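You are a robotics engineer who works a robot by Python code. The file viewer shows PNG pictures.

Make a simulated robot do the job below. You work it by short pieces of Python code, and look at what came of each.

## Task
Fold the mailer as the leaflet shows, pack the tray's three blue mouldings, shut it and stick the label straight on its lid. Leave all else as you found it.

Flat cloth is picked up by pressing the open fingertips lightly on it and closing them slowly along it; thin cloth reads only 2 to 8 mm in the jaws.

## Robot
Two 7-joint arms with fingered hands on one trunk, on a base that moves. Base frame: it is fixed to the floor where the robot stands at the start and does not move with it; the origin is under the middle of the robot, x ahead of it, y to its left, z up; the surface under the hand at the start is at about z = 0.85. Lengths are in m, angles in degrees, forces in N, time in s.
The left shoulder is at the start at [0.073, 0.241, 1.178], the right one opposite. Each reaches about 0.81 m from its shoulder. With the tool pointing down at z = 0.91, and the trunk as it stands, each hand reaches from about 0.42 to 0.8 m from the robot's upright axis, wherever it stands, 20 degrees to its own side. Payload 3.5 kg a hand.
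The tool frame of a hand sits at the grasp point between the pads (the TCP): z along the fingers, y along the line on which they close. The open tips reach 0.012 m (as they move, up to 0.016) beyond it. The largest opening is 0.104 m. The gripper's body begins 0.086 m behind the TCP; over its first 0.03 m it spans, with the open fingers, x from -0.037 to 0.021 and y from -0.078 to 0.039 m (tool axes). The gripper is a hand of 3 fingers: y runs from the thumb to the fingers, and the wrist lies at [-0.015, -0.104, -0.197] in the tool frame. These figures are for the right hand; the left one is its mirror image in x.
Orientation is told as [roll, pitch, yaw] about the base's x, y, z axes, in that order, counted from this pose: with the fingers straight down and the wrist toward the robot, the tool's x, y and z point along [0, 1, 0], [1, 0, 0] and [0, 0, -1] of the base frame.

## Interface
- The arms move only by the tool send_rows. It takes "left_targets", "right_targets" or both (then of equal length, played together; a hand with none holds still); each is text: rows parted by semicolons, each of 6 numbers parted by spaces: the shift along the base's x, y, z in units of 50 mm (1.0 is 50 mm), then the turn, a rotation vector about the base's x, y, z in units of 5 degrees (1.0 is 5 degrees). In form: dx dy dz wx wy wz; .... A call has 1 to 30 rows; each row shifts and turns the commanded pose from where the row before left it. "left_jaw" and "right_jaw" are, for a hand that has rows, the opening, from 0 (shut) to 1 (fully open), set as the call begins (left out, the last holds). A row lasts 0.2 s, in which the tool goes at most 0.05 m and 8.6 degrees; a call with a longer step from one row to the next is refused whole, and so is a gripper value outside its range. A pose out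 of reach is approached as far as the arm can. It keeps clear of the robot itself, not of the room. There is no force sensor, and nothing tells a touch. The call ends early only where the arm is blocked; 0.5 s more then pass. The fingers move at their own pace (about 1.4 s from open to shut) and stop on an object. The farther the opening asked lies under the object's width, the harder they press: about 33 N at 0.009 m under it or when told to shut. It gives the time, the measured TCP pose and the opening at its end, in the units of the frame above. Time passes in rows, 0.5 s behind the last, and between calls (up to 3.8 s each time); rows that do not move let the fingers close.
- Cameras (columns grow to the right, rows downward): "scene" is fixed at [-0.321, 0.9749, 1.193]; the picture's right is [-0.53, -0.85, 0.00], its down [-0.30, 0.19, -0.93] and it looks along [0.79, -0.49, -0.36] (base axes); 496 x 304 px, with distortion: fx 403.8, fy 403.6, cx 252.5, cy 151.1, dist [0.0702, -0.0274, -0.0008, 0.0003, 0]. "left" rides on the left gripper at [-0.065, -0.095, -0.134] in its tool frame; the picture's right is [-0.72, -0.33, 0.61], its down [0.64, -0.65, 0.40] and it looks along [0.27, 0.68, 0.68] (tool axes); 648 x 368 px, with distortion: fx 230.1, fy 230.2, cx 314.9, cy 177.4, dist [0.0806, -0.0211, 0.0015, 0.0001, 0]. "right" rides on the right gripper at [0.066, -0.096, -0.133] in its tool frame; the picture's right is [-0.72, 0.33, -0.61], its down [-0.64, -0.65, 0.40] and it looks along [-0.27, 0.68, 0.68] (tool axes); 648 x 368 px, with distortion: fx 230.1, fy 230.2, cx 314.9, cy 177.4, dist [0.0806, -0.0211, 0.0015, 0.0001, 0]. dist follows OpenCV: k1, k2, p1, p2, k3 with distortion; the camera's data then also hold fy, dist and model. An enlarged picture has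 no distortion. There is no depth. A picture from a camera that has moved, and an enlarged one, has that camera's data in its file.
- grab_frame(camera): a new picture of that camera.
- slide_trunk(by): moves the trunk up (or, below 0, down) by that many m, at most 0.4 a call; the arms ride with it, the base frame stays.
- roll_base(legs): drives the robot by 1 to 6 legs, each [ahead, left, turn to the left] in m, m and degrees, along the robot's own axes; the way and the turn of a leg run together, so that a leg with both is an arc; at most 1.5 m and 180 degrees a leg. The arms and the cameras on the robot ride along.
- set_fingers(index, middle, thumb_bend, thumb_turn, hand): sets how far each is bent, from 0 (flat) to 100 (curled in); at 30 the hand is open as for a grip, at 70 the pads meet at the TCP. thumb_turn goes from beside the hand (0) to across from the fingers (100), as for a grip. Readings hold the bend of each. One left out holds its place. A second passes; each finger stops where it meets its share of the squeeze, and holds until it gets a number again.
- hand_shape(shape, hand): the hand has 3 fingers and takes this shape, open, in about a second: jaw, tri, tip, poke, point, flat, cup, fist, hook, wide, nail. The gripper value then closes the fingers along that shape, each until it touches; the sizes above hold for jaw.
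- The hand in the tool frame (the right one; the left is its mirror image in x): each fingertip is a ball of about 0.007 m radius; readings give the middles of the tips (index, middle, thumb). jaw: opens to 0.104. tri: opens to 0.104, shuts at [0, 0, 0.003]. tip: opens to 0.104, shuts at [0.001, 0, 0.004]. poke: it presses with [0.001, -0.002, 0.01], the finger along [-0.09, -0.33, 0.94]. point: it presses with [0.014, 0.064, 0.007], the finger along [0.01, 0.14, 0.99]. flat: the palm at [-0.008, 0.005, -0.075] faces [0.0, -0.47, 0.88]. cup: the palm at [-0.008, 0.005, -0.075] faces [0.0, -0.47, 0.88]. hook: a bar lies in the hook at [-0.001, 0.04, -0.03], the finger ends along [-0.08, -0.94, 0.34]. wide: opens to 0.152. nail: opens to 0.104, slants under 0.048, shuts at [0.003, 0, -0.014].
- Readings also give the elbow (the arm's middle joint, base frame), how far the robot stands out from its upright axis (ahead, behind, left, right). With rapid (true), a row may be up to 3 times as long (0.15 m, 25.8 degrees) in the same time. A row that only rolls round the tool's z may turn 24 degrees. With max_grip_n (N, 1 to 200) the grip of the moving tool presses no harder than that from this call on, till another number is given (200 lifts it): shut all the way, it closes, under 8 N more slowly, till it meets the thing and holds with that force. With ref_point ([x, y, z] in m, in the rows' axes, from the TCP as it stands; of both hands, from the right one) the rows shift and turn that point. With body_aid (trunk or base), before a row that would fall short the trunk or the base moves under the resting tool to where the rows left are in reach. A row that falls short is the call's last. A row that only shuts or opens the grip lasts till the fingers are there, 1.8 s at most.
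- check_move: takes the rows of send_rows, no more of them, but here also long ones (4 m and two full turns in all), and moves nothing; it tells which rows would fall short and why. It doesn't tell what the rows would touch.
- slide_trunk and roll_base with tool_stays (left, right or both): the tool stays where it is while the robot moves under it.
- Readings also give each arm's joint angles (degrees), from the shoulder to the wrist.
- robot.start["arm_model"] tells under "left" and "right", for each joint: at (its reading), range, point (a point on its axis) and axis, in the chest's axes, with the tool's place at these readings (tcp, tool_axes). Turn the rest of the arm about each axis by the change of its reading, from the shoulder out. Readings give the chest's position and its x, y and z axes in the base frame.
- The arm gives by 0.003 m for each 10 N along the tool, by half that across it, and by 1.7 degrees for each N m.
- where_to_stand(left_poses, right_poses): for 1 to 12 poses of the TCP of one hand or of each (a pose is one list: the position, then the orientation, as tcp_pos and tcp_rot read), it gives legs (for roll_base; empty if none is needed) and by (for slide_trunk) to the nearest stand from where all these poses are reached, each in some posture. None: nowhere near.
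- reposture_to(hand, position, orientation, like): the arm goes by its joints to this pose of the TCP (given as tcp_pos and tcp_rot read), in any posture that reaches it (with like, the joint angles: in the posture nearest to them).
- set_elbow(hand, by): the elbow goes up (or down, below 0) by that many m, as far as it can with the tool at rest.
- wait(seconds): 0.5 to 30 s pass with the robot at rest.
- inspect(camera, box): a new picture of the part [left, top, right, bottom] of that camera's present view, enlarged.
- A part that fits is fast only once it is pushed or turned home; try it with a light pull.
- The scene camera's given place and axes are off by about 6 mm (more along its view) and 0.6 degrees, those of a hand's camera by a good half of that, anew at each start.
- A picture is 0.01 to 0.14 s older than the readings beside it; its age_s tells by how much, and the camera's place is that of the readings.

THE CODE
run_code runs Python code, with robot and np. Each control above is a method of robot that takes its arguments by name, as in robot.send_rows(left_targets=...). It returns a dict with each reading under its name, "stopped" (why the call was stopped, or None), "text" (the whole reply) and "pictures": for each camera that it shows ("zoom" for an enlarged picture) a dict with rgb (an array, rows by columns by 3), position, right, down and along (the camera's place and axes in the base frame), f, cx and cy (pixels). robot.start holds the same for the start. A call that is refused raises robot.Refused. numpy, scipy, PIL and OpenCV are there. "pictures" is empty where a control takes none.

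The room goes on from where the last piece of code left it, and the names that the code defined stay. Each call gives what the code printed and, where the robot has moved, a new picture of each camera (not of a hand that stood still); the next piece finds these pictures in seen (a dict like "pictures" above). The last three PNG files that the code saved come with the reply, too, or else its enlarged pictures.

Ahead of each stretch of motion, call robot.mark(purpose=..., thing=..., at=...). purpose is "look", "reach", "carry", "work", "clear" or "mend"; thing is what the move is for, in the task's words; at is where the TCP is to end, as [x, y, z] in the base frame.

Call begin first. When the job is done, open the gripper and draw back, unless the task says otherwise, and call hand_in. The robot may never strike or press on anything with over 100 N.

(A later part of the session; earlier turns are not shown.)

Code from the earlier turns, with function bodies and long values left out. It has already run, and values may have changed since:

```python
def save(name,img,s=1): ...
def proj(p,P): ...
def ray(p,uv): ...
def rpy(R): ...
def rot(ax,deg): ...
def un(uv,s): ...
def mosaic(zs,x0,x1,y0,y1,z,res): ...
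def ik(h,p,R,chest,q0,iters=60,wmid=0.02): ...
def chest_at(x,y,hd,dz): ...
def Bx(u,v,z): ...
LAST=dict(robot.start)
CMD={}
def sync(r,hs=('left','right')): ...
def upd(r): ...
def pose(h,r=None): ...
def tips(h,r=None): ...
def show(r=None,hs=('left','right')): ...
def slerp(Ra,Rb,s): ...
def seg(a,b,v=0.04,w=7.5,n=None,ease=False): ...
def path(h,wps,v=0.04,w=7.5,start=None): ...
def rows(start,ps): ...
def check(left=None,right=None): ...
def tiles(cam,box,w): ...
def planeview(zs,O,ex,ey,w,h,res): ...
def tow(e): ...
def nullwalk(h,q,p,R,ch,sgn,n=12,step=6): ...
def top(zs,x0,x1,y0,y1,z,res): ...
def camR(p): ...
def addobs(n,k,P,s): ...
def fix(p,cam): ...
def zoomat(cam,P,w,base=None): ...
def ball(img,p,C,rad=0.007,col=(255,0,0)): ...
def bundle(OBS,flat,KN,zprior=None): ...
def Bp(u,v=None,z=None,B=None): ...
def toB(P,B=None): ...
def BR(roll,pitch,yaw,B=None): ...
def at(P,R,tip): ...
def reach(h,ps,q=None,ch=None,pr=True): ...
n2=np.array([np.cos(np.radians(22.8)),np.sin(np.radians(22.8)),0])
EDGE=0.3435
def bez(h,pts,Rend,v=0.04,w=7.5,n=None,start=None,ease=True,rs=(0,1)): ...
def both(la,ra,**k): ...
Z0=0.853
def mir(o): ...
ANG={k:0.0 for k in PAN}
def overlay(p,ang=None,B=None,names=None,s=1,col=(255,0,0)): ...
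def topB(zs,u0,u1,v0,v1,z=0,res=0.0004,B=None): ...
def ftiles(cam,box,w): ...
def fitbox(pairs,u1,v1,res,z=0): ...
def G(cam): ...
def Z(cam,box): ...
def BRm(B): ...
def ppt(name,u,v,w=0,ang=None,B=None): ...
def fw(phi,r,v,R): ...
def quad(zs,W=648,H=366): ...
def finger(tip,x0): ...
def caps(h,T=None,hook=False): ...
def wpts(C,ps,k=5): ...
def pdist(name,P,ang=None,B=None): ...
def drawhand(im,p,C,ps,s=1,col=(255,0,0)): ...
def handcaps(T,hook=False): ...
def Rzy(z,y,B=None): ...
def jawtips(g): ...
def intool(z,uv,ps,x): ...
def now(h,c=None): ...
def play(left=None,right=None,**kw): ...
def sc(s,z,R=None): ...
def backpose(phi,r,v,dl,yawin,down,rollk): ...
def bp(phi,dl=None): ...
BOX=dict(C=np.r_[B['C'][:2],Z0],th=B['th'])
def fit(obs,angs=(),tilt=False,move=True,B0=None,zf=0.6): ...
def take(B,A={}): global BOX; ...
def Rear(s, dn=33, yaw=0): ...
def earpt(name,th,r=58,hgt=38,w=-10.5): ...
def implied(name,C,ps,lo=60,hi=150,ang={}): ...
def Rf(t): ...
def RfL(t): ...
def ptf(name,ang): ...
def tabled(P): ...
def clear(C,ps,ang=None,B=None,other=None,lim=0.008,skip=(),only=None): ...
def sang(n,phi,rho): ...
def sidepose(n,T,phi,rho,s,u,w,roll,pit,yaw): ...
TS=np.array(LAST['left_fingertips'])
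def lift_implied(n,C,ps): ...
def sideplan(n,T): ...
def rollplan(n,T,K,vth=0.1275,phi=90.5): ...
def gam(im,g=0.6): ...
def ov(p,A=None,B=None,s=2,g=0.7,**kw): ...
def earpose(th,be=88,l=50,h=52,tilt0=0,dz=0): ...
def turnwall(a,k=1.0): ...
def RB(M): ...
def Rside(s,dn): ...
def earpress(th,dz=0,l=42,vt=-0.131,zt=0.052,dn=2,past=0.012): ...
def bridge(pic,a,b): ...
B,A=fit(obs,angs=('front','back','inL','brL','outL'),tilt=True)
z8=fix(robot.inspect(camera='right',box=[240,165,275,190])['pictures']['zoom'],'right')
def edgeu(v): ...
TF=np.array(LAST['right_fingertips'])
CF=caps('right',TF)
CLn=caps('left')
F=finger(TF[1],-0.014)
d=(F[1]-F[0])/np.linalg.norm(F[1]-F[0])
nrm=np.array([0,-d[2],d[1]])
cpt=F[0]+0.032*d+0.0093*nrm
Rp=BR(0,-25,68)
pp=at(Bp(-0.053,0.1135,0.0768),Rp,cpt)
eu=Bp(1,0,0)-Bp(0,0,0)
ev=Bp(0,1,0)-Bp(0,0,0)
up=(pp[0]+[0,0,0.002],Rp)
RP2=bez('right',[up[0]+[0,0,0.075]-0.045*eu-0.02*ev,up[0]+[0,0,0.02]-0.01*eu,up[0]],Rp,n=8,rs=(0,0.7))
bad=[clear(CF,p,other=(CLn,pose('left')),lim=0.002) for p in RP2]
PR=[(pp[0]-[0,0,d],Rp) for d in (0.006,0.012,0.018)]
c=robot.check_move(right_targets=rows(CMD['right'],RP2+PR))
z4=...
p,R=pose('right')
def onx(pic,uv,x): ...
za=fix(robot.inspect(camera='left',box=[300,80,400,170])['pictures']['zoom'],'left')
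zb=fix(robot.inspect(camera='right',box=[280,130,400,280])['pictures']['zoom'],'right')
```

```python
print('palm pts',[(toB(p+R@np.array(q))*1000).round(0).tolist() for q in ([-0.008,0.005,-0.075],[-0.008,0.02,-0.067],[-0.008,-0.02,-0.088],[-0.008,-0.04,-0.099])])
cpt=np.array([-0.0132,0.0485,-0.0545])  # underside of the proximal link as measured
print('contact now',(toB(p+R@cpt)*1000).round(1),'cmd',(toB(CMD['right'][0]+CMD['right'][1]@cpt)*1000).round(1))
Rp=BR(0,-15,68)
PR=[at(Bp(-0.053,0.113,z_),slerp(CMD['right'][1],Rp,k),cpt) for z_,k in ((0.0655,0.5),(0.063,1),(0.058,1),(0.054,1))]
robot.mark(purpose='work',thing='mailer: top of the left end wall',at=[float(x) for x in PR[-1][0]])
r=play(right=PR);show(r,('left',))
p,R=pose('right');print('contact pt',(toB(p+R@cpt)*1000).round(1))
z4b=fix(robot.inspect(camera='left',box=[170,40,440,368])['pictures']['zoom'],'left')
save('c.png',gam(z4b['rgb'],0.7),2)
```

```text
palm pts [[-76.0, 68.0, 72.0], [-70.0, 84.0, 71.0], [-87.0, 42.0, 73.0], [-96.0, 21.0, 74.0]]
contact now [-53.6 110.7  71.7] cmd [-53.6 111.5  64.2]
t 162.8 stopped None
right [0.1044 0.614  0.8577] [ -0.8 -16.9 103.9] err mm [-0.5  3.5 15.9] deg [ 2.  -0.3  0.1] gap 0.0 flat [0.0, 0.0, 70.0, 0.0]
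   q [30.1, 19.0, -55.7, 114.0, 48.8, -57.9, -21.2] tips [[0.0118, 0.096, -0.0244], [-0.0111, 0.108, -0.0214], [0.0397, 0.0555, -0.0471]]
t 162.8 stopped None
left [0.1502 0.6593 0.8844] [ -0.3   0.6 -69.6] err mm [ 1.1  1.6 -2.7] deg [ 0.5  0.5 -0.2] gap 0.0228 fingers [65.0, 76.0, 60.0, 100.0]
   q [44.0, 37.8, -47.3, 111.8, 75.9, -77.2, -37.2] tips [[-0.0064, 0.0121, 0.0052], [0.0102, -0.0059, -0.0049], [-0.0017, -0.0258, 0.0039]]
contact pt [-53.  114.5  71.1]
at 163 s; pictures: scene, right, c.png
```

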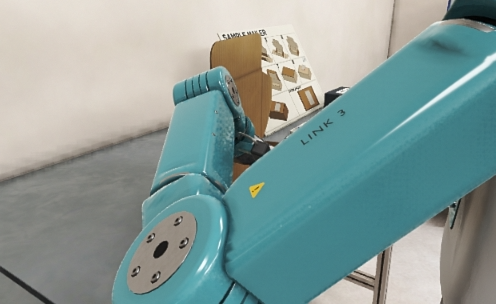

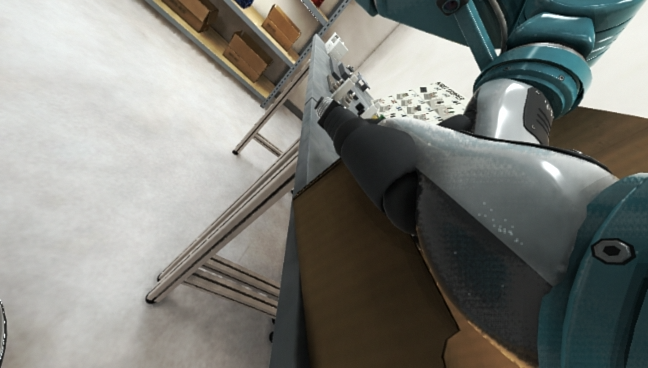

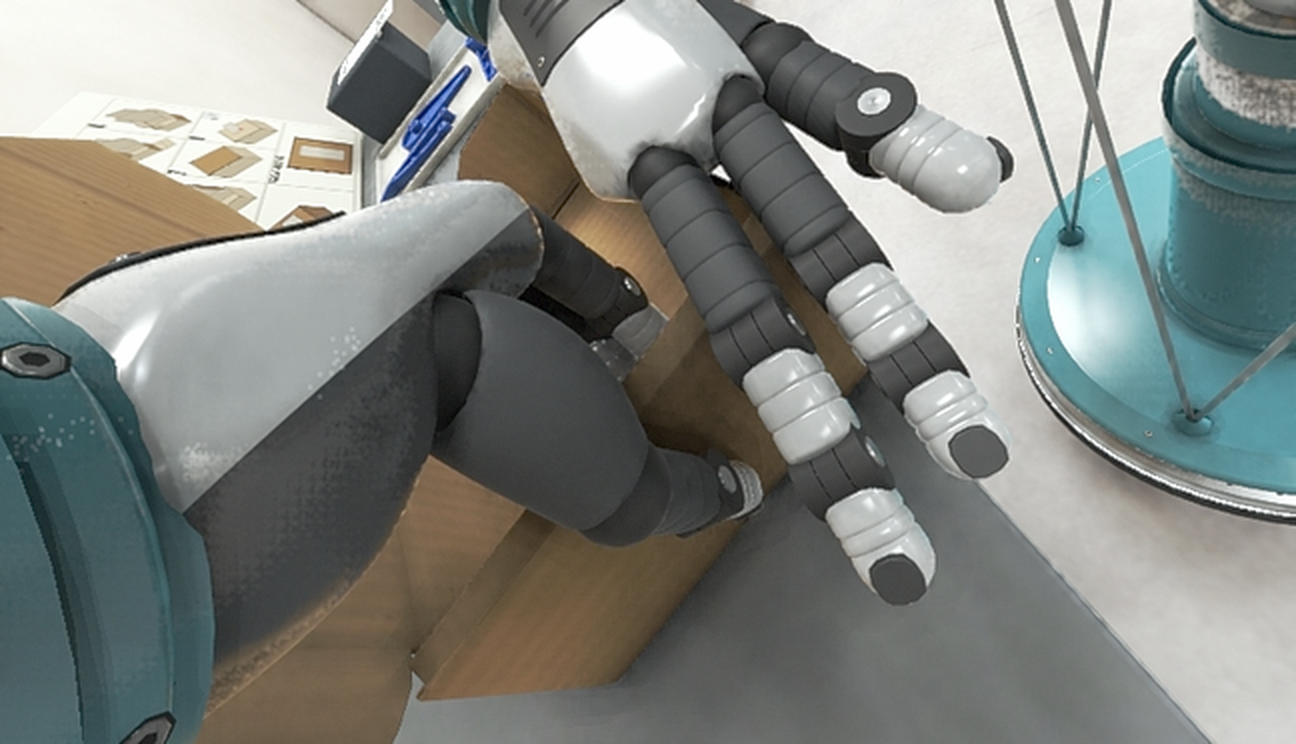

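```python
d=Bp(-0.074,0.115,0.074)-z8['position'];d=BRm(BOX).T@d;print('elev',np.degrees(np.arctan2(-d[2],d[1])))
def ends():
    return fix(robot.inspect(camera='left',box=[175,285,265,340])['pictures']['zoom'],'left')
e0_=ends()
r=upd(robot.wait(seconds=5));show(r)
p,R=pose('right');print('contact pt',(toB(p+R@cpt)*1000).round(1))
e1_=ends()
save('a.png',gam(e0_['rgb'],0.6),2);save('b.png',gam(e1_['rgb'],0.6),2)
```

```text
elev 41.78739170386768
t 167.8 stopped None
left [0.1502 0.6591 0.8845] [ -0.3   0.7 -69.6] err mm [ 1.1  1.4 -2.6] deg [ 0.6  0.5 -0.2] gap 0.019 fingers [65.0, 75.0, 62.0, 100.0]
   q [44.0, 37.8, -47.3, 111.9, 75.9, -77.3, -37.0] tips [[-0.0064, 0.0121, 0.0052], [0.0107, -0.003, -0.004], [0.0003, -0.0208, 0.004]]
right [0.1049 0.6144 0.8546] [ -0.7 -16.4 103.9] err mm [ 0.   3.9 12.8] deg [ 1.5 -0.3  0.1] gap 0.096 flat [1.0, 0.0, 70.0, 0.0]
   q [30.1, 18.9, -55.9, 113.7, 48.4, -58.1, -21.1] tips [[0.0114, 0.0949, -0.0253], [-0.0107, 0.1055, -0.0199], [0.0397, 0.0555, -0.0471]]
contact pt [-52.  115.   67.7]
at 168 s; pictures: scene, right, left, a.png, b.png
```

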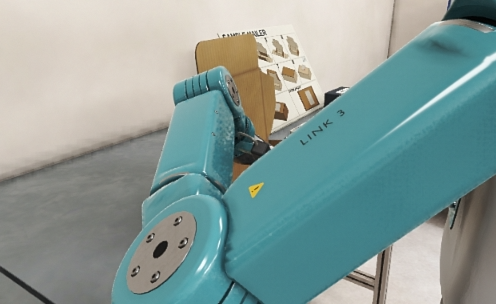

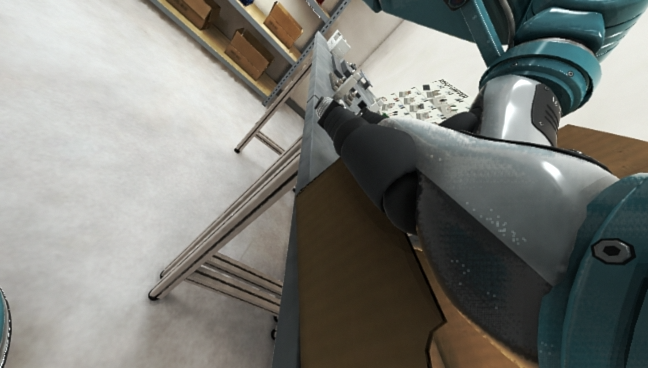

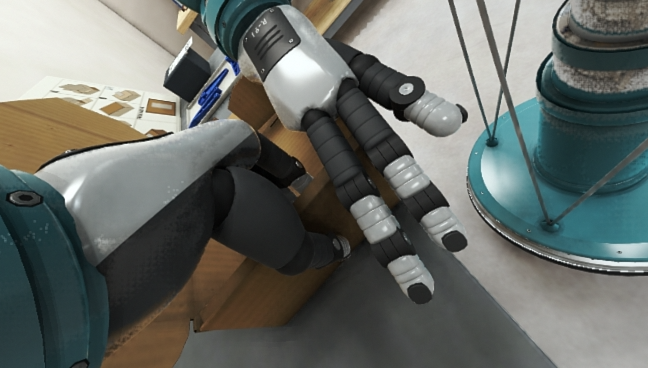

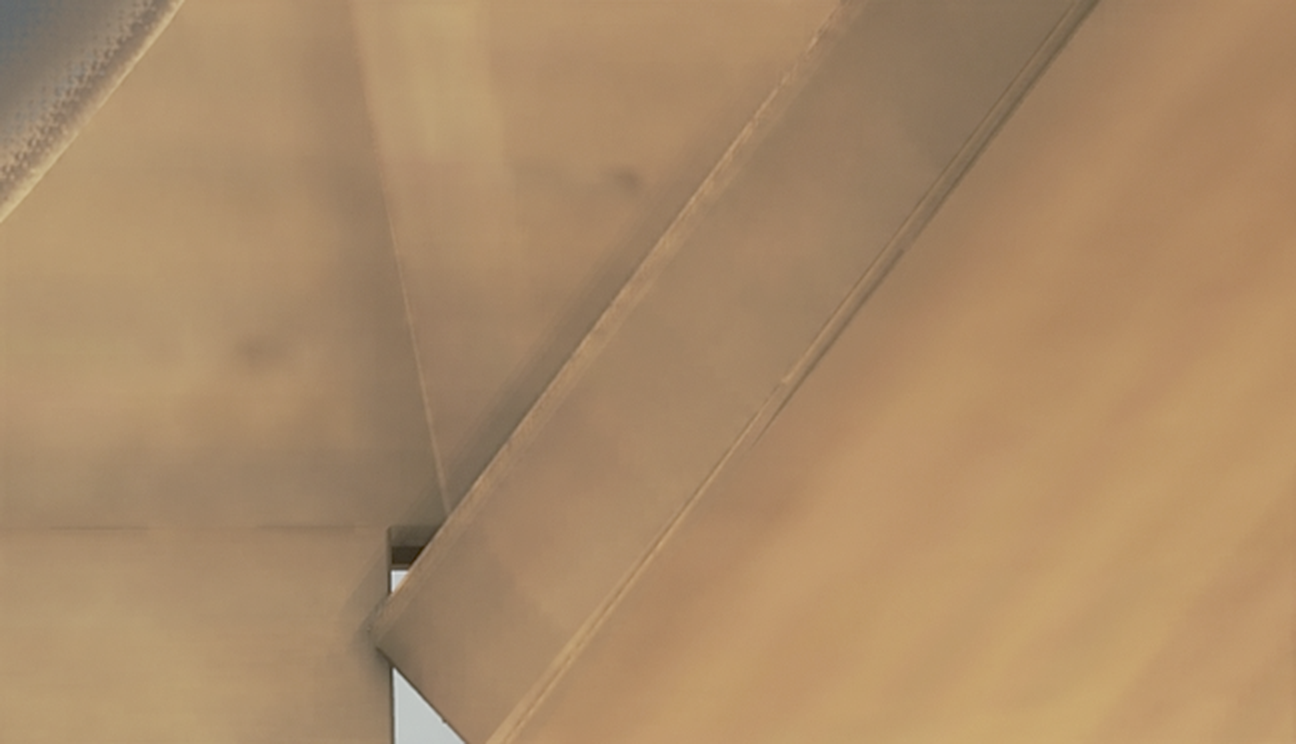

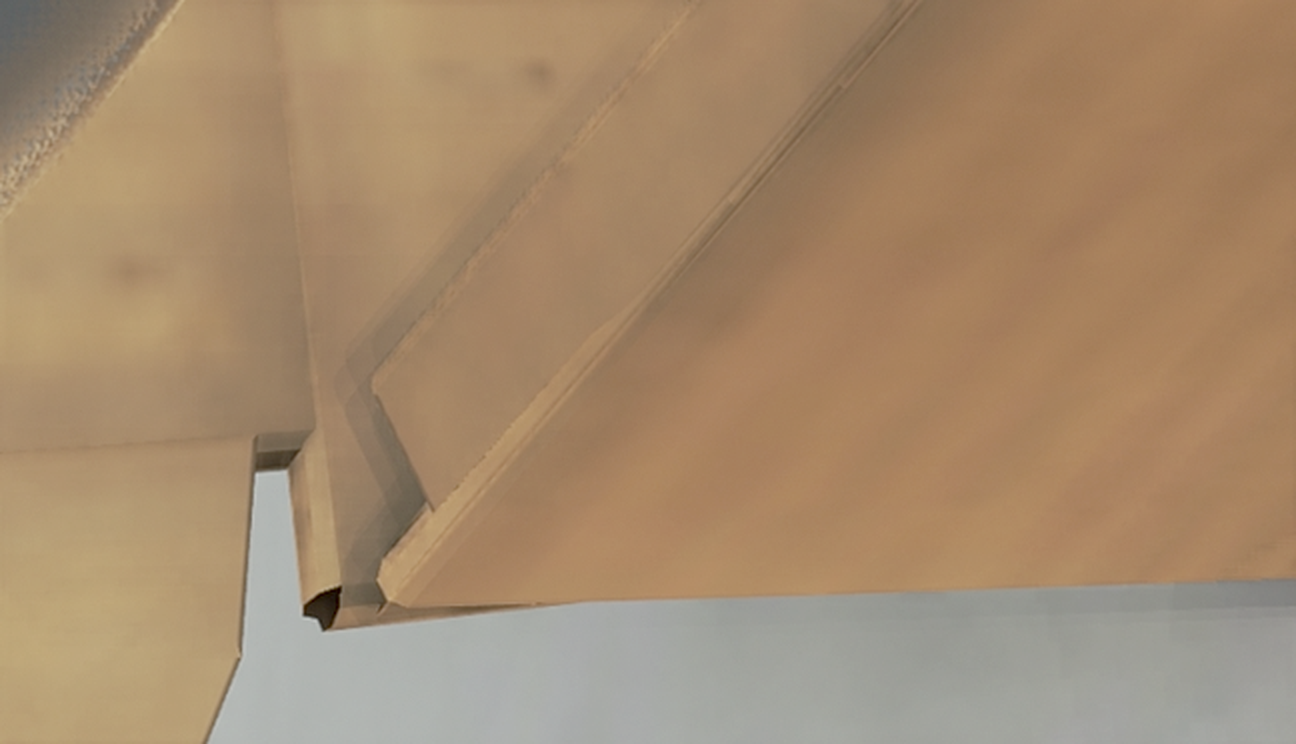

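```python
Rm=BR(0,-14,80);mid=(Bp(-0.05,-0.06,0.165),Rm)
RP=bez('right',[CMD['right'][0]+[0,0,0.09]-0.01*eu,Bp(-0.08,0.02,0.15),mid[0]],Rm,n=8,rs=(0.3,1))
print([clear(CF,p,other=(CLn,pose('left')),lim=0.002) for p in RP])
robot.mark(purpose='clear',thing='mailer: top of the left end wall',at=[float(x) for x in mid[0]])
r=play(right=RP);show(r,('left',))
rr=G('right');q=proj(rr,np.array([Bp(0,0.11,0.03)]))[0];print(q)
z5=fix(robot.inspect(camera='right',box=[int(q[0]-60),int(q[1]-45),int(q[0]+60),int(q[1]+45)])['pictures']['zoom'],'right')
z4=fix(robot.inspect(camera='left',box=[170,40,440,368])['pictures']['zoom'],'left')
save('a.png',gam(z5['rgb'],0.5),2);save('c.png',gam(z4['rgb'],0.7),2)
```

```text
[{'middle1-feL': 1.0, 'middle1-outL': -4.2, 'middle2-outL': 0.8, 'middle1-brL': -5.9, 'middle2-brL': 1.5, 'middle1-inL': -4.0}, {}, {}, {'middle3-other': 1.1}, {}, {}, {}, {}]
t 170.6 stopped None
right [0.2125 0.505  1.0193] [ -0.3 -13.9 115.9] err mm [-0.6 -1.5  1.3] deg [ 0.  -0.3  0.2] gap 0.0 flat [0.0, 0.0, 70.0, 0.0]
   q [50.6, 31.6, -34.4, 114.8, 90.3, -83.4, -32.4] tips [[0.0119, 0.0961, -0.0238], [-0.0112, 0.106, -0.0184], [0.0397, 0.0555, -0.0471]]
t 170.6 stopped None
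left [0.1506 0.6594 0.8849] [ -0.3   0.7 -69.6] err mm [ 1.5  1.7 -2.2] deg [ 0.6  0.5 -0.2] gap 0.0186 fingers [65.0, 75.0, 62.0, 100.0]
   q [44.0, 37.8, -47.3, 112.0, 75.9, -77.3, -36.9] tips [[-0.0064, 0.0121, 0.0052], [0.0099, -0.0042, -0.0056], [-0.0018, -0.0209, 0.0045]]
[280.9033 193.7746]
at 171 s; pictures: scene, right, a.png, c.png
```

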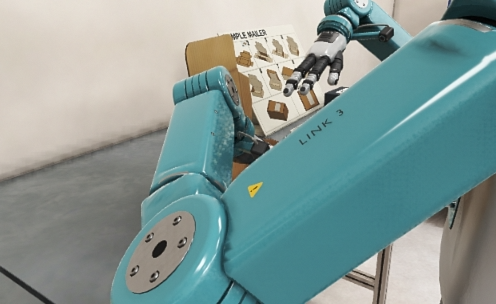

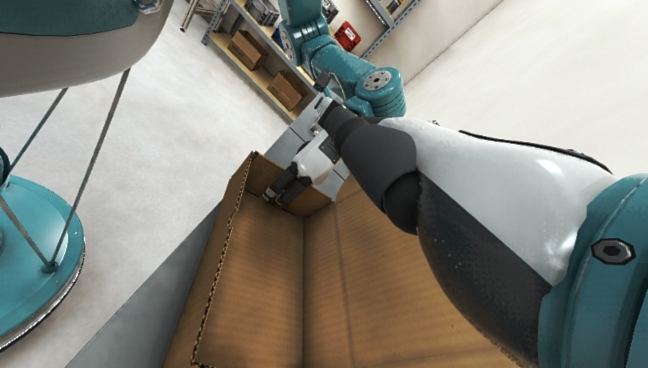

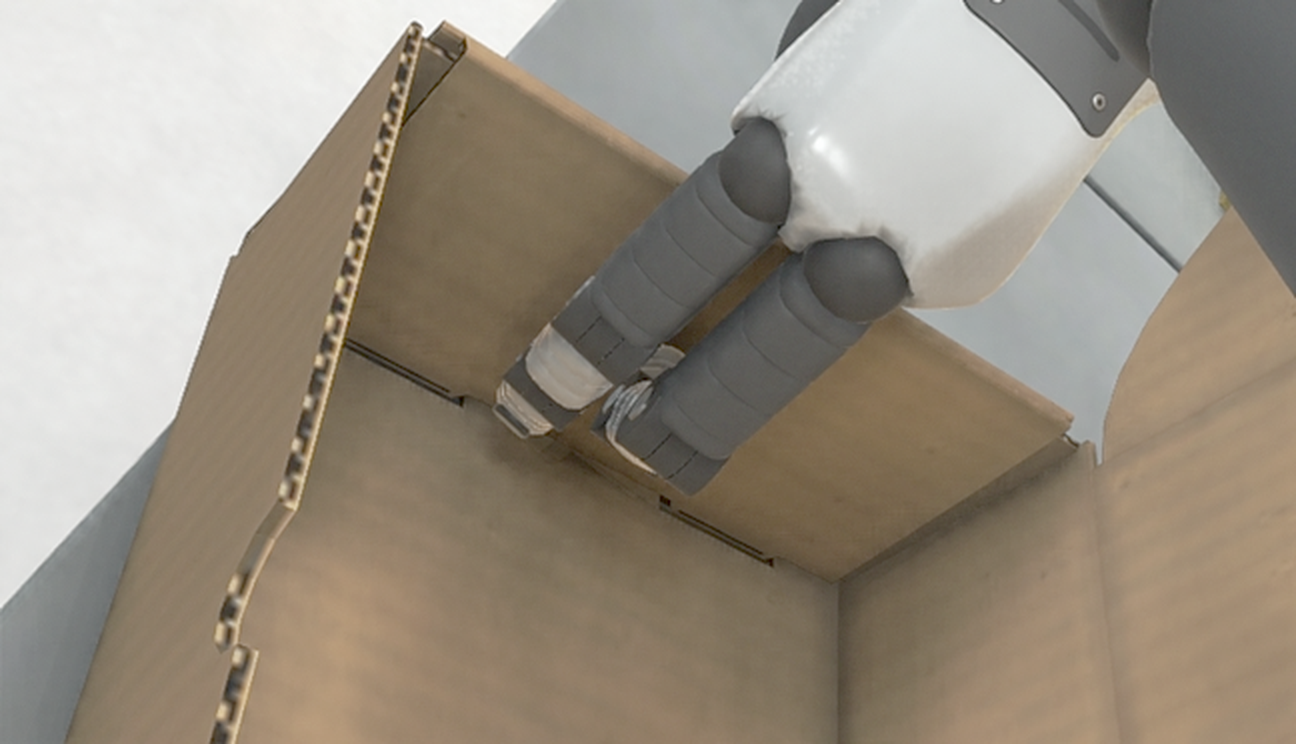

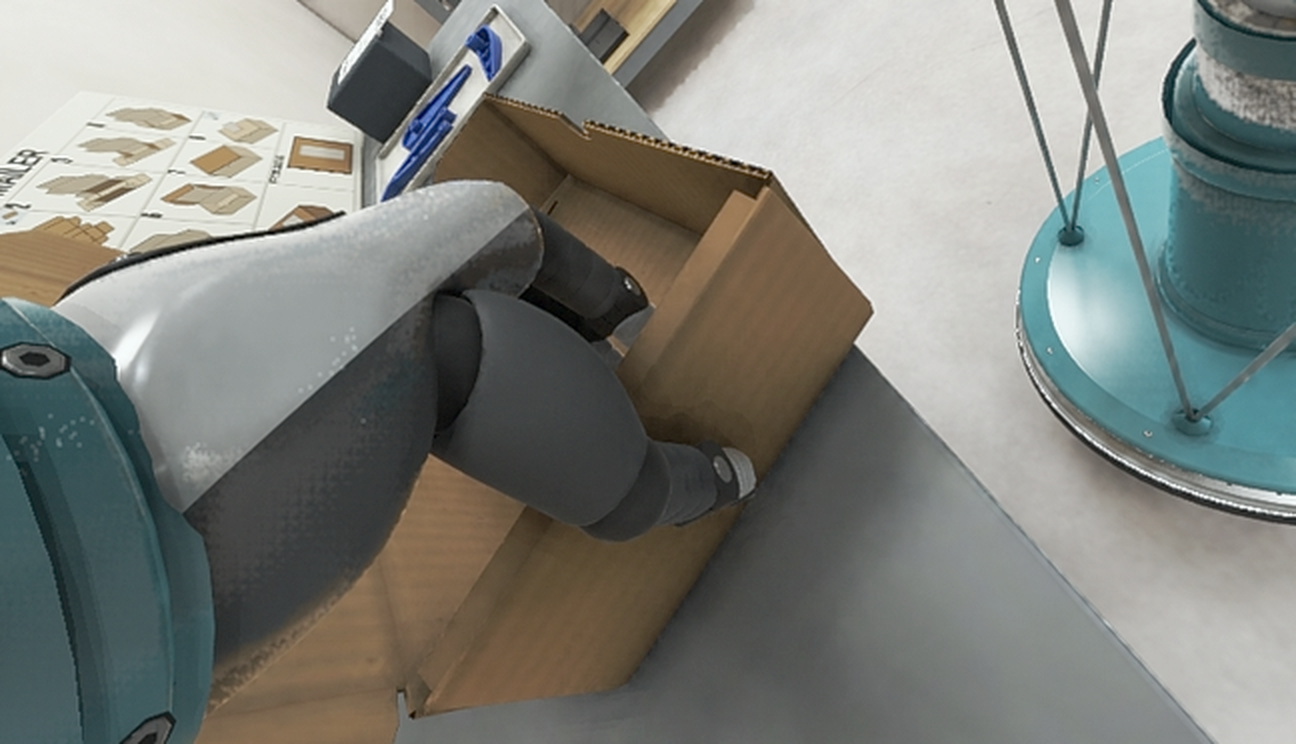

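```python
z6=fix(robot.inspect(camera='right',box=[150,140,400,368])['pictures']['zoom'],'right')
obs=[(z5,un((245,237),2),'outL',(-78,118.5,-3)),(z5,un((443,22),2),'outL',(-78,192,-1.5)),(z5,un((466,42),2),'brL',(-74,198.5,-1.5)),(z5,un((1074,421),2),'brL',(74,198.5,-1.5)),(z5,un((834,582),2),'inL',(70.7,269,-3)),(z5,un((295,506),2),'front',(-148.5,11,0)),(z5,un((422,25),2),'front',(-148.5,115.5,0)),(z5,un((463,406),2),'base',(-24.7,110,0)),(z5,un((659,506),2),'base',(24.7,110,0)),(z5,un((773,567),2),'base',(56.3,110,0)),(z5,un((1100,466),2),'lid',(149.5,107.5,0)),(z5,un((840,744),2),'base',(75,0,0),(75,100,0)),
(z4,un((872,310),2),'outL',(-78,118.5,-3)),(z4,un((770,188),2),'outL',(-78,192,-3)),(z4,un((734,191),2),'brL',(-74,198.5,-3)),(z4,un((623,686),2),'outL',(78,118.5,-3)),(z4,un((427,711),2),'outL',(78,192,-3)),(z4,un((484,93),2),'front',(-148.5,-115.5,-3)),(z4,un((554,201),2),'base',(-56.3,-112,0)),(z4,un((568,174),2),'base',(-75,-114,0)),(z4,un((414,718),2),'back',(149.5,115.5,-3)),(z4,un((773,174),2),'front',(-148.5,115.5,-3))]
ANG.update({'brL':85,'inL':95})
B,A=fit(obs,angs=('front','back','inL','brL','outL'),tilt=True)
take(B,A);print('L',(toB(tips('left'))*1000).round(1));print('edge',edgeu(0.118),edgeu(-0.269))
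save('a.png',ov(z6),1)
```

```text
res [3.3 1.2 1.9 0.6 1.  2.8 2.1 1.  1.1 1.1 1.6 0.3 3.3 1.9 2.7 1.9 1.1 1.5 1.2 0.9 1.2 2.6]
C [0.2291 0.5897 0.8546] th 41.4 pi 0.9 ro 0.0 {'front': 85.7, 'back': 84.0, 'inL': 111.7, 'brL': 67.5, 'outL': 89.9}
L [[-23.1  95.2  26.6]
 [ -2.  104.4  37.5]
 [ -7.  124.4  27.7]]
edge -0.06179316955922409 -0.1920120051098918
at 171 s; pictures: a.png
```

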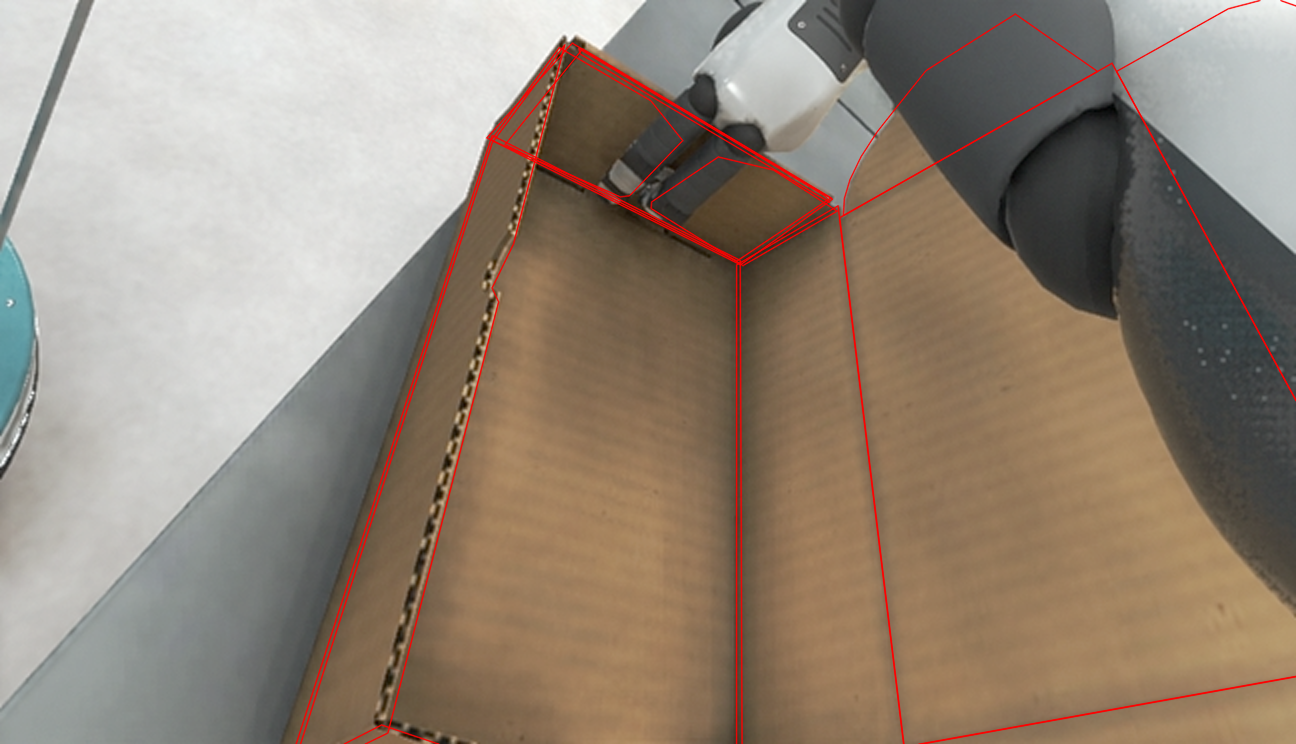

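```python
ANG.update({'brL':80,'inL':100,'outL':90,'beR':75,'feR':80})
n3=np.array([n2[0],n2[1],0.])
pL,RL=CMD['left']
lg=(pL+0.008*n3+[0,0,0.002],rot([0,0,1],-1.0)@RL)
Bold=dict(BOX)
# expected box after the turn
thx=19.3;Cx=lg[0][:2]-(rot([0,0,1],thx)@np.array([-0.007,0.115,0]))[:2]
BOX=dict(C=np.r_[Cx,Z0],th=thx);print(BOX,'edge',edgeu(0.118),edgeu(0),edgeu(-0.24))
TSR=np.array(TS)*[-1,1,1];TSR[0]=[0.006,0.0494,0.0043];TSR[1]=[-0.0106,0.0489,0.0046];print(TSR)
PLR=sideplan('R',TSR)
print((toB(PLR[0][0][0])*1000).round(0),rpy(PLR[0][0][1]))
wp=(Bp(-0.115,-0.235,0.075),slerp(CMD['right'][1],PLR[0][0][1],0.7))
RP=bez('right',[Bp(-0.09,-0.12,0.17),wp[0]],wp[1],n=9)
CR=caps('right',TSR)
for p in RP: print((toB(p[0])*1000).round(0),clear(CR,p,lim=0.015),clear(CR,p,B=Bold,lim=0.015))
c=robot.check_move(right_targets=rows(CMD['right'],RP+seg(wp,PLR[0][0],n=5)+[p for p,_ in PLR[1:]][:14]));print(c['text'])
BOX=Bold
```

```text
{'C': array([0.201 , 0.5545, 0.853 ]), 'th': 19.3} edge -0.06405100286837406 -0.0568338136906169 -0.0421547848545007
[[ 0.006   0.0494  0.0043]
 [-0.0106  0.0489  0.0046]
 [ 0.0023 -0.019   0.0027]]
rho 76 s 55 [[0.003, -0.063, 0.099], [-0.01, -0.128, 0.079]]
rho 88 s 52 [[0.006, -0.061, 0.087], [-0.007, -0.128, 0.072]]
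rho 100 s 52 [[0.008, -0.06, 0.076], [-0.005, -0.128, 0.067]]
rho 111 s 53 [[0.008, -0.06, 0.065], [-0.005, -0.128, 0.064]]
rho 121 s 56 [[0.008, -0.06, 0.054], [-0.005, -0.128, 0.062]]
rho 130 s 59 [[0.008, -0.061, 0.044], [-0.005, -0.128, 0.06]]
rho 137 s 62 [[0.008, -0.063, 0.035], [-0.005, -0.127, 0.057]]
[ -92. -270.  -64.] [-25.  -45.   79.3]
[-17. -60. 165.] {} {}
[-32. -75. 164.] {} {}
[-50. -95. 159.] {} {}
[ -67. -118.  151.] {} {}
[ -82. -144.  138.] {} {}
[ -95. -171.  123.] {} {}
[-104. -196.  105.] {} {}
[-111. -219.   88.] {} {}
[-115. -235.   75.] {} {}
right hand would fall short: row 5, 6, 7, 8 (row 5: joint 4 at its end (1 is at the shoulder); short by 0.016 m and 3.0 degrees; another posture of the arm reaches the last pose; with body_aid the robot looks for a place from which the rows are in reach)
right fingertips at the last pose, as now bent (base frame): [[0.192, 0.522, 0.996], [0.21, 0.54, 0.995], [0.181, 0.47, 1.005]]
at 171 s; pictures: scene
```

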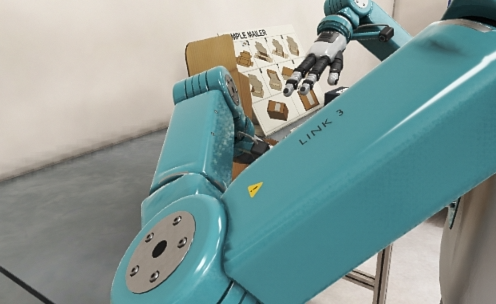

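```python
BOX=dict(C=np.r_[Cx,Z0],th=thx)
wp=(Bp(-0.075,-0.245,0.055),BR(5,-35,50))
RP=bez('right',[Bp(-0.0,-0.17,0.14),wp[0]],wp[1],n=9)
g=PLR[0][0]
RPb=bez('right',[Bp(-0.135,-0.275,0.02),Bp(-0.135,-0.272,-0.062),g[0]],g[1],start=wp,n=10,rs=(0,0.6))
for p in RP+RPb: print((toB(p[0])*1000).round(0),clear(CR,p,lim=0.012),clear(CR,p,B=Bold,lim=0.012) if len(p) else '')
allp=RP+RPb+[p for p,_ in PLR[1:]]
c=robot.check_move(right_targets=rows(CMD['right'],allp[:30]));print(c['text'])
print(reach('right',allp))
BOX=Bold
```

```text
middle2-inR': 0.0, 'middle3-inR': 5.2} {}
every row is in reach
right fingertips at the last pose, as now bent (base frame): [[0.188, 0.484, 1.026], [0.206, 0.501, 1.026], [0.174, 0.431, 1.029]]
  right 0 [ 47.  35. -32. 117.  91. -81. -32.] err 0.0000 mg 26 elbow [-0.14 -0.4   0.18]
  right 8 [-33.  36.  25. 127. 106. -51. -66.] err 0.0000 mg 16 elbow [-0.46 -0.43  0.16]
  right 15 [ -32.    2.   33.  107.  113.  -69. -122.] err 0.0000 mg 24 elbow [-0.5  -0.28  0.11]
  right 23 [ -29.    8.   33.  121.  107.  -65. -102.] err 0.0000 mg 22 elbow [-0.48 -0.3   0.1 ]
  right 30 [ 24.  40. -16. 117.  96. -77. -50.] err 0.0000 mg 26 elbow [-0.23 -0.43  0.14]
  right 38 [ 56.  35. -56. 114.  70. -90. -22.] err 0.0000 mg 24 elbow [-0.12 -0.39  0.2 ]
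  worst err 0.0000, least margin 12
[(array([ 46.95  ,  35.3438, -31.7003, 117.0954,  90.6851, -80.5688, -32.4609]), np.float64(1.0750746933791839e-08), np.float64(25.904592043570673), array([0.1968, 0.1337, 1.031 ])), (array([ 40.778 ,  40.2904, -27.0755, 120.1806,  91.5249, -76.5955, -33.2746]), np.float64(9.669148343531691e-09), np.float64(22.81942625631298), array([0.1787, 0.102 , 1.0266])), (array([ 31.745 ,  45.8148, -20.6763, 123.3756,  92.8321, -71.0364, -34.9918]), np.float64(3.3595901444758244e-08), np.float64(19.62440794249784), array([0.1517, 0.0655, 1.0244])), (array([ 19.3776,  51.119 , -12.3814, 126.2023,  94.8828, -63.8477, -38.042 ]), np.float64(9.311424754643333e-08), np.float64(16.797718317978635), array([0.1164, 0.0283, 1.027 ])), (array([  3.7949,  54.5202,  -2.0454, 128.2569,  97.7362, -56.1451, -42.7966]), np.float64(2.015080605275843e-07), np.float64(14.743137268556922), array([ 0.0749, -0.0031,  1.0334])), (array([-11.942 ,  53.2297,   8.9465, 129.2717, 100.5878, -51.0059, -48.9312]), np.float64(2.992761099355733e-07), np.float64(13.728309703488407), array([ 0.0286, -0.0205,  1.034 ])), (array([-23.2032,  47.7831,  17.1042, 129.2143, 102.9665, -49.3966, -55.4511]), np.float64(2.996151634198306e-07), np.float64(13.785714206750015), array([-0.0184, -0.0225,  1.027 ])), (array([-29.6519,  41.1844,  22.0071, 128.3596, 104.9005, -49.9912, -61.3277]), np.float64(2.3149562474419204e-07), np.float64(14.640364451162469), array([-0.0589, -0.0144,  1.0182])), (array([-32.8442,  35.6777,  24.8139, 127.2552, 106.1993, -51.4324, -65.6134]), np.float64(1.6780598282301104e-07), np.float64(15.744817371134545), array([-0.0876, -0.0031,  1.0111])), (array([-34.9427,  30.5956,  27.0428, 127.2738, 106.5871, -53.5879, -71.4687]), np.float64(1.6710006049703956e-07), np.float64(15.726241072420649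), array([-0.1116,  0.0099,  1.0053])), (array([-36.7708,  24.1167,  29.1729, 126.3528, 107.471 , -56.4283, -79.8357]), np.float64(1.2730151574809455e-07), np.float64(16.647227129550558), array([-0.1392,  0.03  ,  0.9985])), (array([-37.6746,  17.2109,  30.8453, 124.0164, 108.7863, -59.7063, -89.9626]), np.float64(7.01251453591902e-08), np.float64(18.983600409039767), array([-0.1638,  0.0555,  0.9914])), (array([ -37.4425,   10.8796,   32.0259,  120.1946,  110.4341,  -63.0239, -100.9296]), np.float64(3.970961945003702e-08), np.float64(22.80539311699279), array([-0.1809,  0.0825,  0.9841])), (array([ -36.1427,    5.7419,   32.8371,  115.2267,  112.2806,  -66.0894, -111.8397]), np.float64(4.467952357663628e-08), np.float64(27.741919529902223), array([-0.1891,  0.1075,  0.9762])), (array([ -34.0644,    2.4875,   33.3021,  110.0384,  113.663 ,  -68.5736, -120.4864]), np.float64(7.320977933330124e-08), np.float64(24.4874806978009), array([-0.1886,  0.1257,  0.9681])), (array([ -31.9829,    2.4319,   32.8669,  106.5587,  113.0506,  -69.3137, -122.2071]), np.float64(8.370663687033084e-08), np.float64(24.431899458592543), array([-0.1804,  0.1294,  0.9616])), (array([ -29.9529,    2.5912,   32.3749,  104.067 ,  112.2808,  -69.4576, -122.9506]), np.float64(9.08643546618508e-08), np.float64(24.591214817551652), array([-0.1717,  0.1322,  0.9557])), (array([ -28.2129,    2.85  ,   31.9248,  102.6039,  111.4856,  -69.2224, -122.8834]), np.float64(9.300592391839782e-08), np.float64(24.85000722074267), array([-0.1638,  0.134 ,  0.951 ])), (array([ -26.925 ,    3.0913,   31.6021,  101.9481,  110.7889,  -68.8789, -122.3772]), np.float64(9.16169215734859e-08), np.float64(25.091344979505834), array([-0.1578,  0.1352,  0.9477])), (array([ -28.0073,    3.2324,   32.2135,  105.3915,  110.5851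,  -68.3085, -119.6226]), np.float64(7.518064050914867e-08), np.float64(25.232387239835937), array([-0.1621,  0.1324,  0.9507])), (array([ -29.0342,    3.3184,   32.7961,  108.8165,  110.3034,  -67.6951, -116.8687]), np.float64(6.323724194658525e-08), np.float64(25.318410701077678), array([-0.1663,  0.13  ,  0.9536])), (array([ -29.8357,    3.6753,   33.4425,  112.5737,  109.8686,  -66.8479, -113.4154]), np.float64(5.2280884392985144e-08), np.float64(25.675304151631117), array([-0.1688,  0.1267,  0.9561])), (array([ -29.3356,    5.1791,   33.4342,  115.8413,  108.8994,  -65.9904, -108.9644]), np.float64(4.083485749521663e-08), np.float64(27.158659130403905), array([-0.1633,  0.1204,  0.9555])), (array([ -29.2841,    8.1111,   33.1446,  120.966 ,  106.9762,  -65.327 , -101.7903]), np.float64(2.6594271931444307e-08), np.float64(22.033969253526948), array([-0.1561,  0.107 ,  0.9574])), (array([-28.4761,  12.8211,  32.1682, 125.9836, 104.3845, -65.3104, -92.917 ]), np.float64(7.445305015928283e-08), np.float64(17.01642697359648), array([-0.1408,  0.0875,  0.9597])), (array([-24.5012,  22.0596,  29.1205, 129.6191, 101.3213, -66.6016, -80.5093]), np.float64(2.572376920805784e-07), np.float64(13.380944262556113), array([-0.0995,  0.0561,  0.9636])), (array([-17.1878,  31.1693,  23.0079, 130.8768,  98.928 , -68.1355, -69.3101]), np.float64(3.971874075064666e-07), np.float64(12.12320553731871), array([-0.0454,  0.0349,  0.9696])), (array([ -5.3804,  39.2894,  12.5815, 128.9164,  98.1986, -70.5128, -59.7362]), np.float64(1.9898508525559076e-07), np.float64(14.083589902589722), array([0.0191, 0.0278, 0.9804])), (array([  7.3693,  42.6207,   0.5979, 125.1693,  97.7436, -72.7998, -53.9679]), np.float64(5.6556777668883045e-08), np.float64(17.83066649768911), array([0.0706, 0.0388, 0.9891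])), (array([ 17.3059,  41.9335,  -9.0748, 120.8535,  96.9551, -75.2065, -51.254 ]), np.float64(1.0157505838562548e-08), np.float64(22.14653739776729), array([0.1041, 0.0587, 0.992 ])), (array([ 23.8116,  40.2508, -15.6988, 116.7363,  95.7269, -77.1874, -50.341 ]), np.float64(7.208415899696543e-09), np.float64(26.263658478971337), array([0.1248, 0.0767, 0.9935])), (array([ 26.0271,  39.6211, -18.8254, 115.5673,  93.1986, -76.9435, -49.4535]), np.float64(8.136278036637706e-09), np.float64(27.432741286955803), array([0.1317, 0.0835, 0.9943])), (array([ 28.3437,  38.7432, -22.0525, 115.0198,  90.402 , -76.7115, -47.6713]), np.float64(7.974545527839843e-09), np.float64(27.98022208525279), array([0.1388, 0.0914, 0.9949])), (array([ 30.9838,  38.8717, -25.5244, 114.7469,  87.151 , -77.4506, -45.3616]), np.float64(9.368527981323844e-09), np.float64(28.253142954889796), array([0.1473, 0.0955, 0.9995])), (array([ 35.2419,  38.8047, -30.4814, 115.0885,  82.6343, -79.431 , -40.9147]), np.float64(1.3296526347686474e-08), np.float64(27.911535461241215), array([0.1606, 0.1029, 1.0072])), (array([ 40.3397,  38.3319, -36.4604, 115.6482,  77.9327, -82.3801, -35.5102]), np.float64(2.1255312366242373e-08), np.float64(27.35179495466248), array([0.1757, 0.1131, 1.0168])), (array([ 45.7656,  37.3936, -43.0186, 115.5591,  74.0338, -85.5091, -30.4648]), np.float64(3.3327295552609036e-08), np.float64(27.44092749015479), array([0.1909, 0.1256, 1.0277])), (array([ 51.5767,  36.0999, -50.282 , 114.7977,  71.1406, -88.4173, -25.7125]), np.float64(4.8668065727612426e-08), np.float64(25.58265815422277), array([0.2061, 0.1399, 1.0407])), (array([ 56.1078,  35.1328, -56.4262, 113.7346,  69.7736, -89.6907, -22.4793]), np.float64(5.521314699130328e-08), np.float64(24.309251246441818), array([0.217 , 0.1504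, 1.0522]))]
at 171 s; pictures: scene
```

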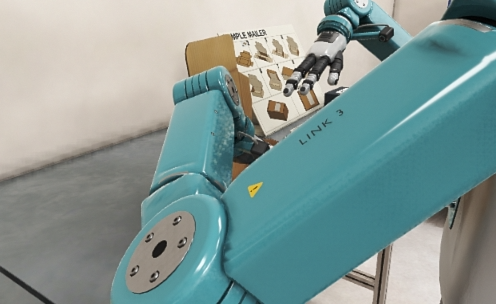

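```python
BOX=dict(C=np.r_[Cx,Z0],th=thx)
for i,p in enumerate(RP+RPb):
    a,b=clear(CR,p,lim=0.01),clear(CR,p,B=Bold,lim=0.01)
    if a or (b and i<9): print(i,(toB(p[0])*1000).round(0),a,b if i<9 else '')
BOX=Bold
```

```text
16 [-109. -271.  -58.] {'middle2-inR': 9.0} 
17 [-100. -271.  -62.] {'middle2-inR': 4.7, 'middle3-inR': 6.6} 
18 [ -92. -270.  -64.] {'middle2-inR': 0.0, 'middle3-inR': 5.2}
at 171 s; pictures: none, as the robot has not moved
```

```python
robot.mark(purpose='reach',thing='mailer: right end wall',at=[float(x) for x in wp[0]])
r=upd(robot.set_fingers(index=38,middle=38,thumb_bend=62,thumb_turn=100,hand='right'))
LP=[CMD['left']]*2+seg(CMD['left'],lg,n=4)
r=play(left=LP,right=RP,left_jaw=0.03)
BOX=dict(C=np.r_[Cx,Z0],th=thx)
l=G('left');rr=G('right');save('a.png',ov(l,s=1.5),1);save('b.png',ov(rr,s=1.5),1)
```

```text
t 175.1 stopped None
left [0.1558 0.6608 0.8872] [ -0.3   0.5 -70.6] err mm [-0.6  0.  -1.9] deg [ 0.4  0.4 -0.2] gap 0.0066 jaw [70.0, 72.0, 65.0, 100.0]
   q [45.0, 37.1, -47.2, 110.0, 77.1, -77.9, -38.9] tips [[-0.0061, 0.0069, 0.0041], [0.0103, 0.0035, 0.0011], [-0.0017, -0.0149, 0.0028]]
right [0.2103 0.2988 0.9108] [  4.7 -34.6  69.5] err mm [-0.9  0.3  2.8] deg [-0.5 -0.1  0. ] gap 0.0785 fingers [30.0, 38.0, 38.0, 38.0]
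   q [-33.1, 35.5, 25.6, 128.2, 105.3, -51.7, -64.5] tips [[0.0073, 0.0585, 0.0025], [-0.0109, 0.0492, 0.0041], [0.0597, -0.0172, -0.0112]]
at 175 s; pictures: scene, right, left, a.png, b.png
```

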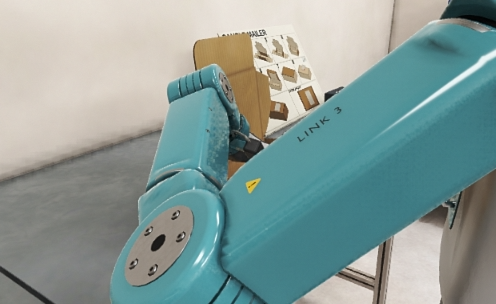

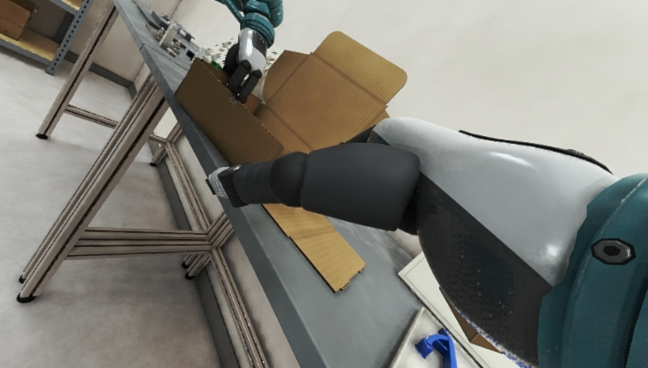

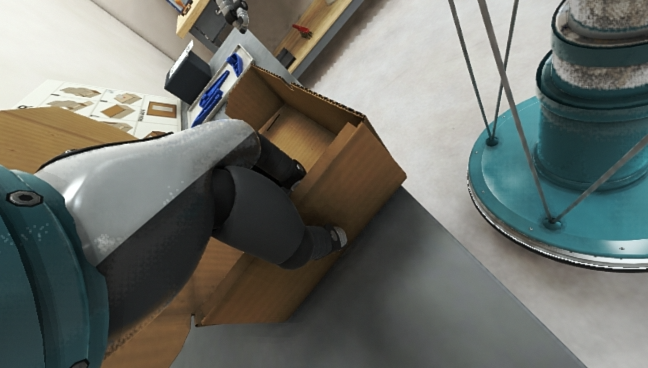

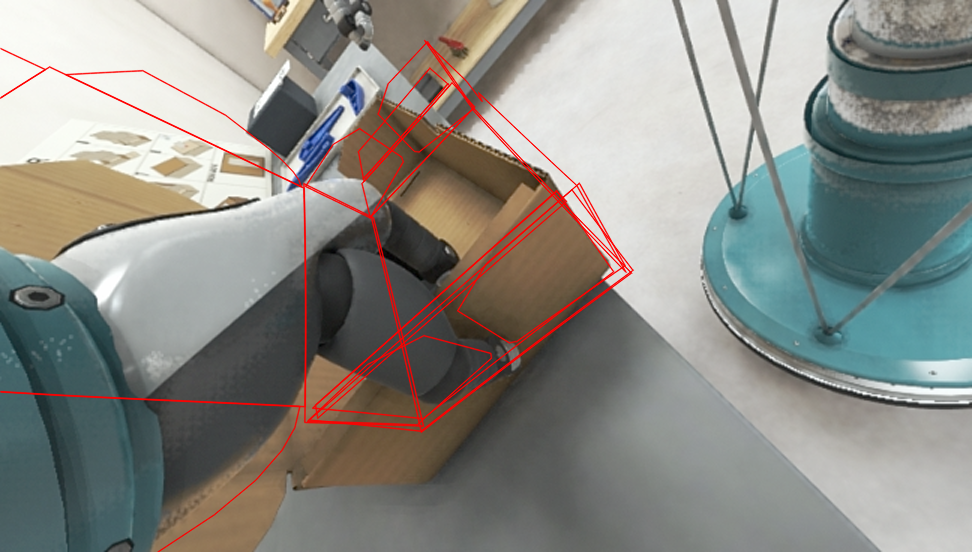

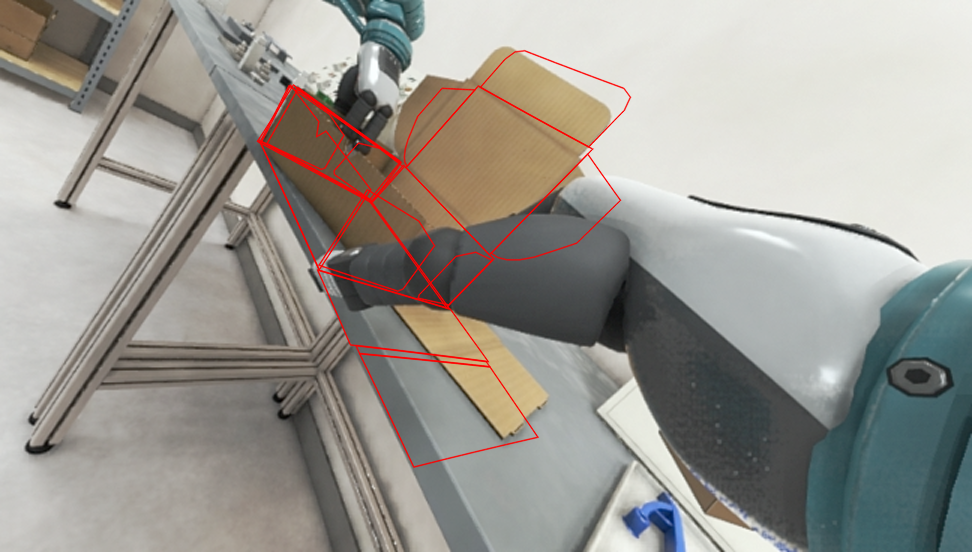

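```python
z4=fix(robot.inspect(camera='left',box=[170,40,440,368])['pictures']['zoom'],'left')
z6=fix(robot.inspect(camera='right',box=[160,20,420,310])['pictures']['zoom'],'right')
save('a.png',gam(z4['rgb'],0.7),2);save('b.png',gam(z6['rgb'],0.7),2)
```

```text
at 175 s; pictures: a.png, b.png
```

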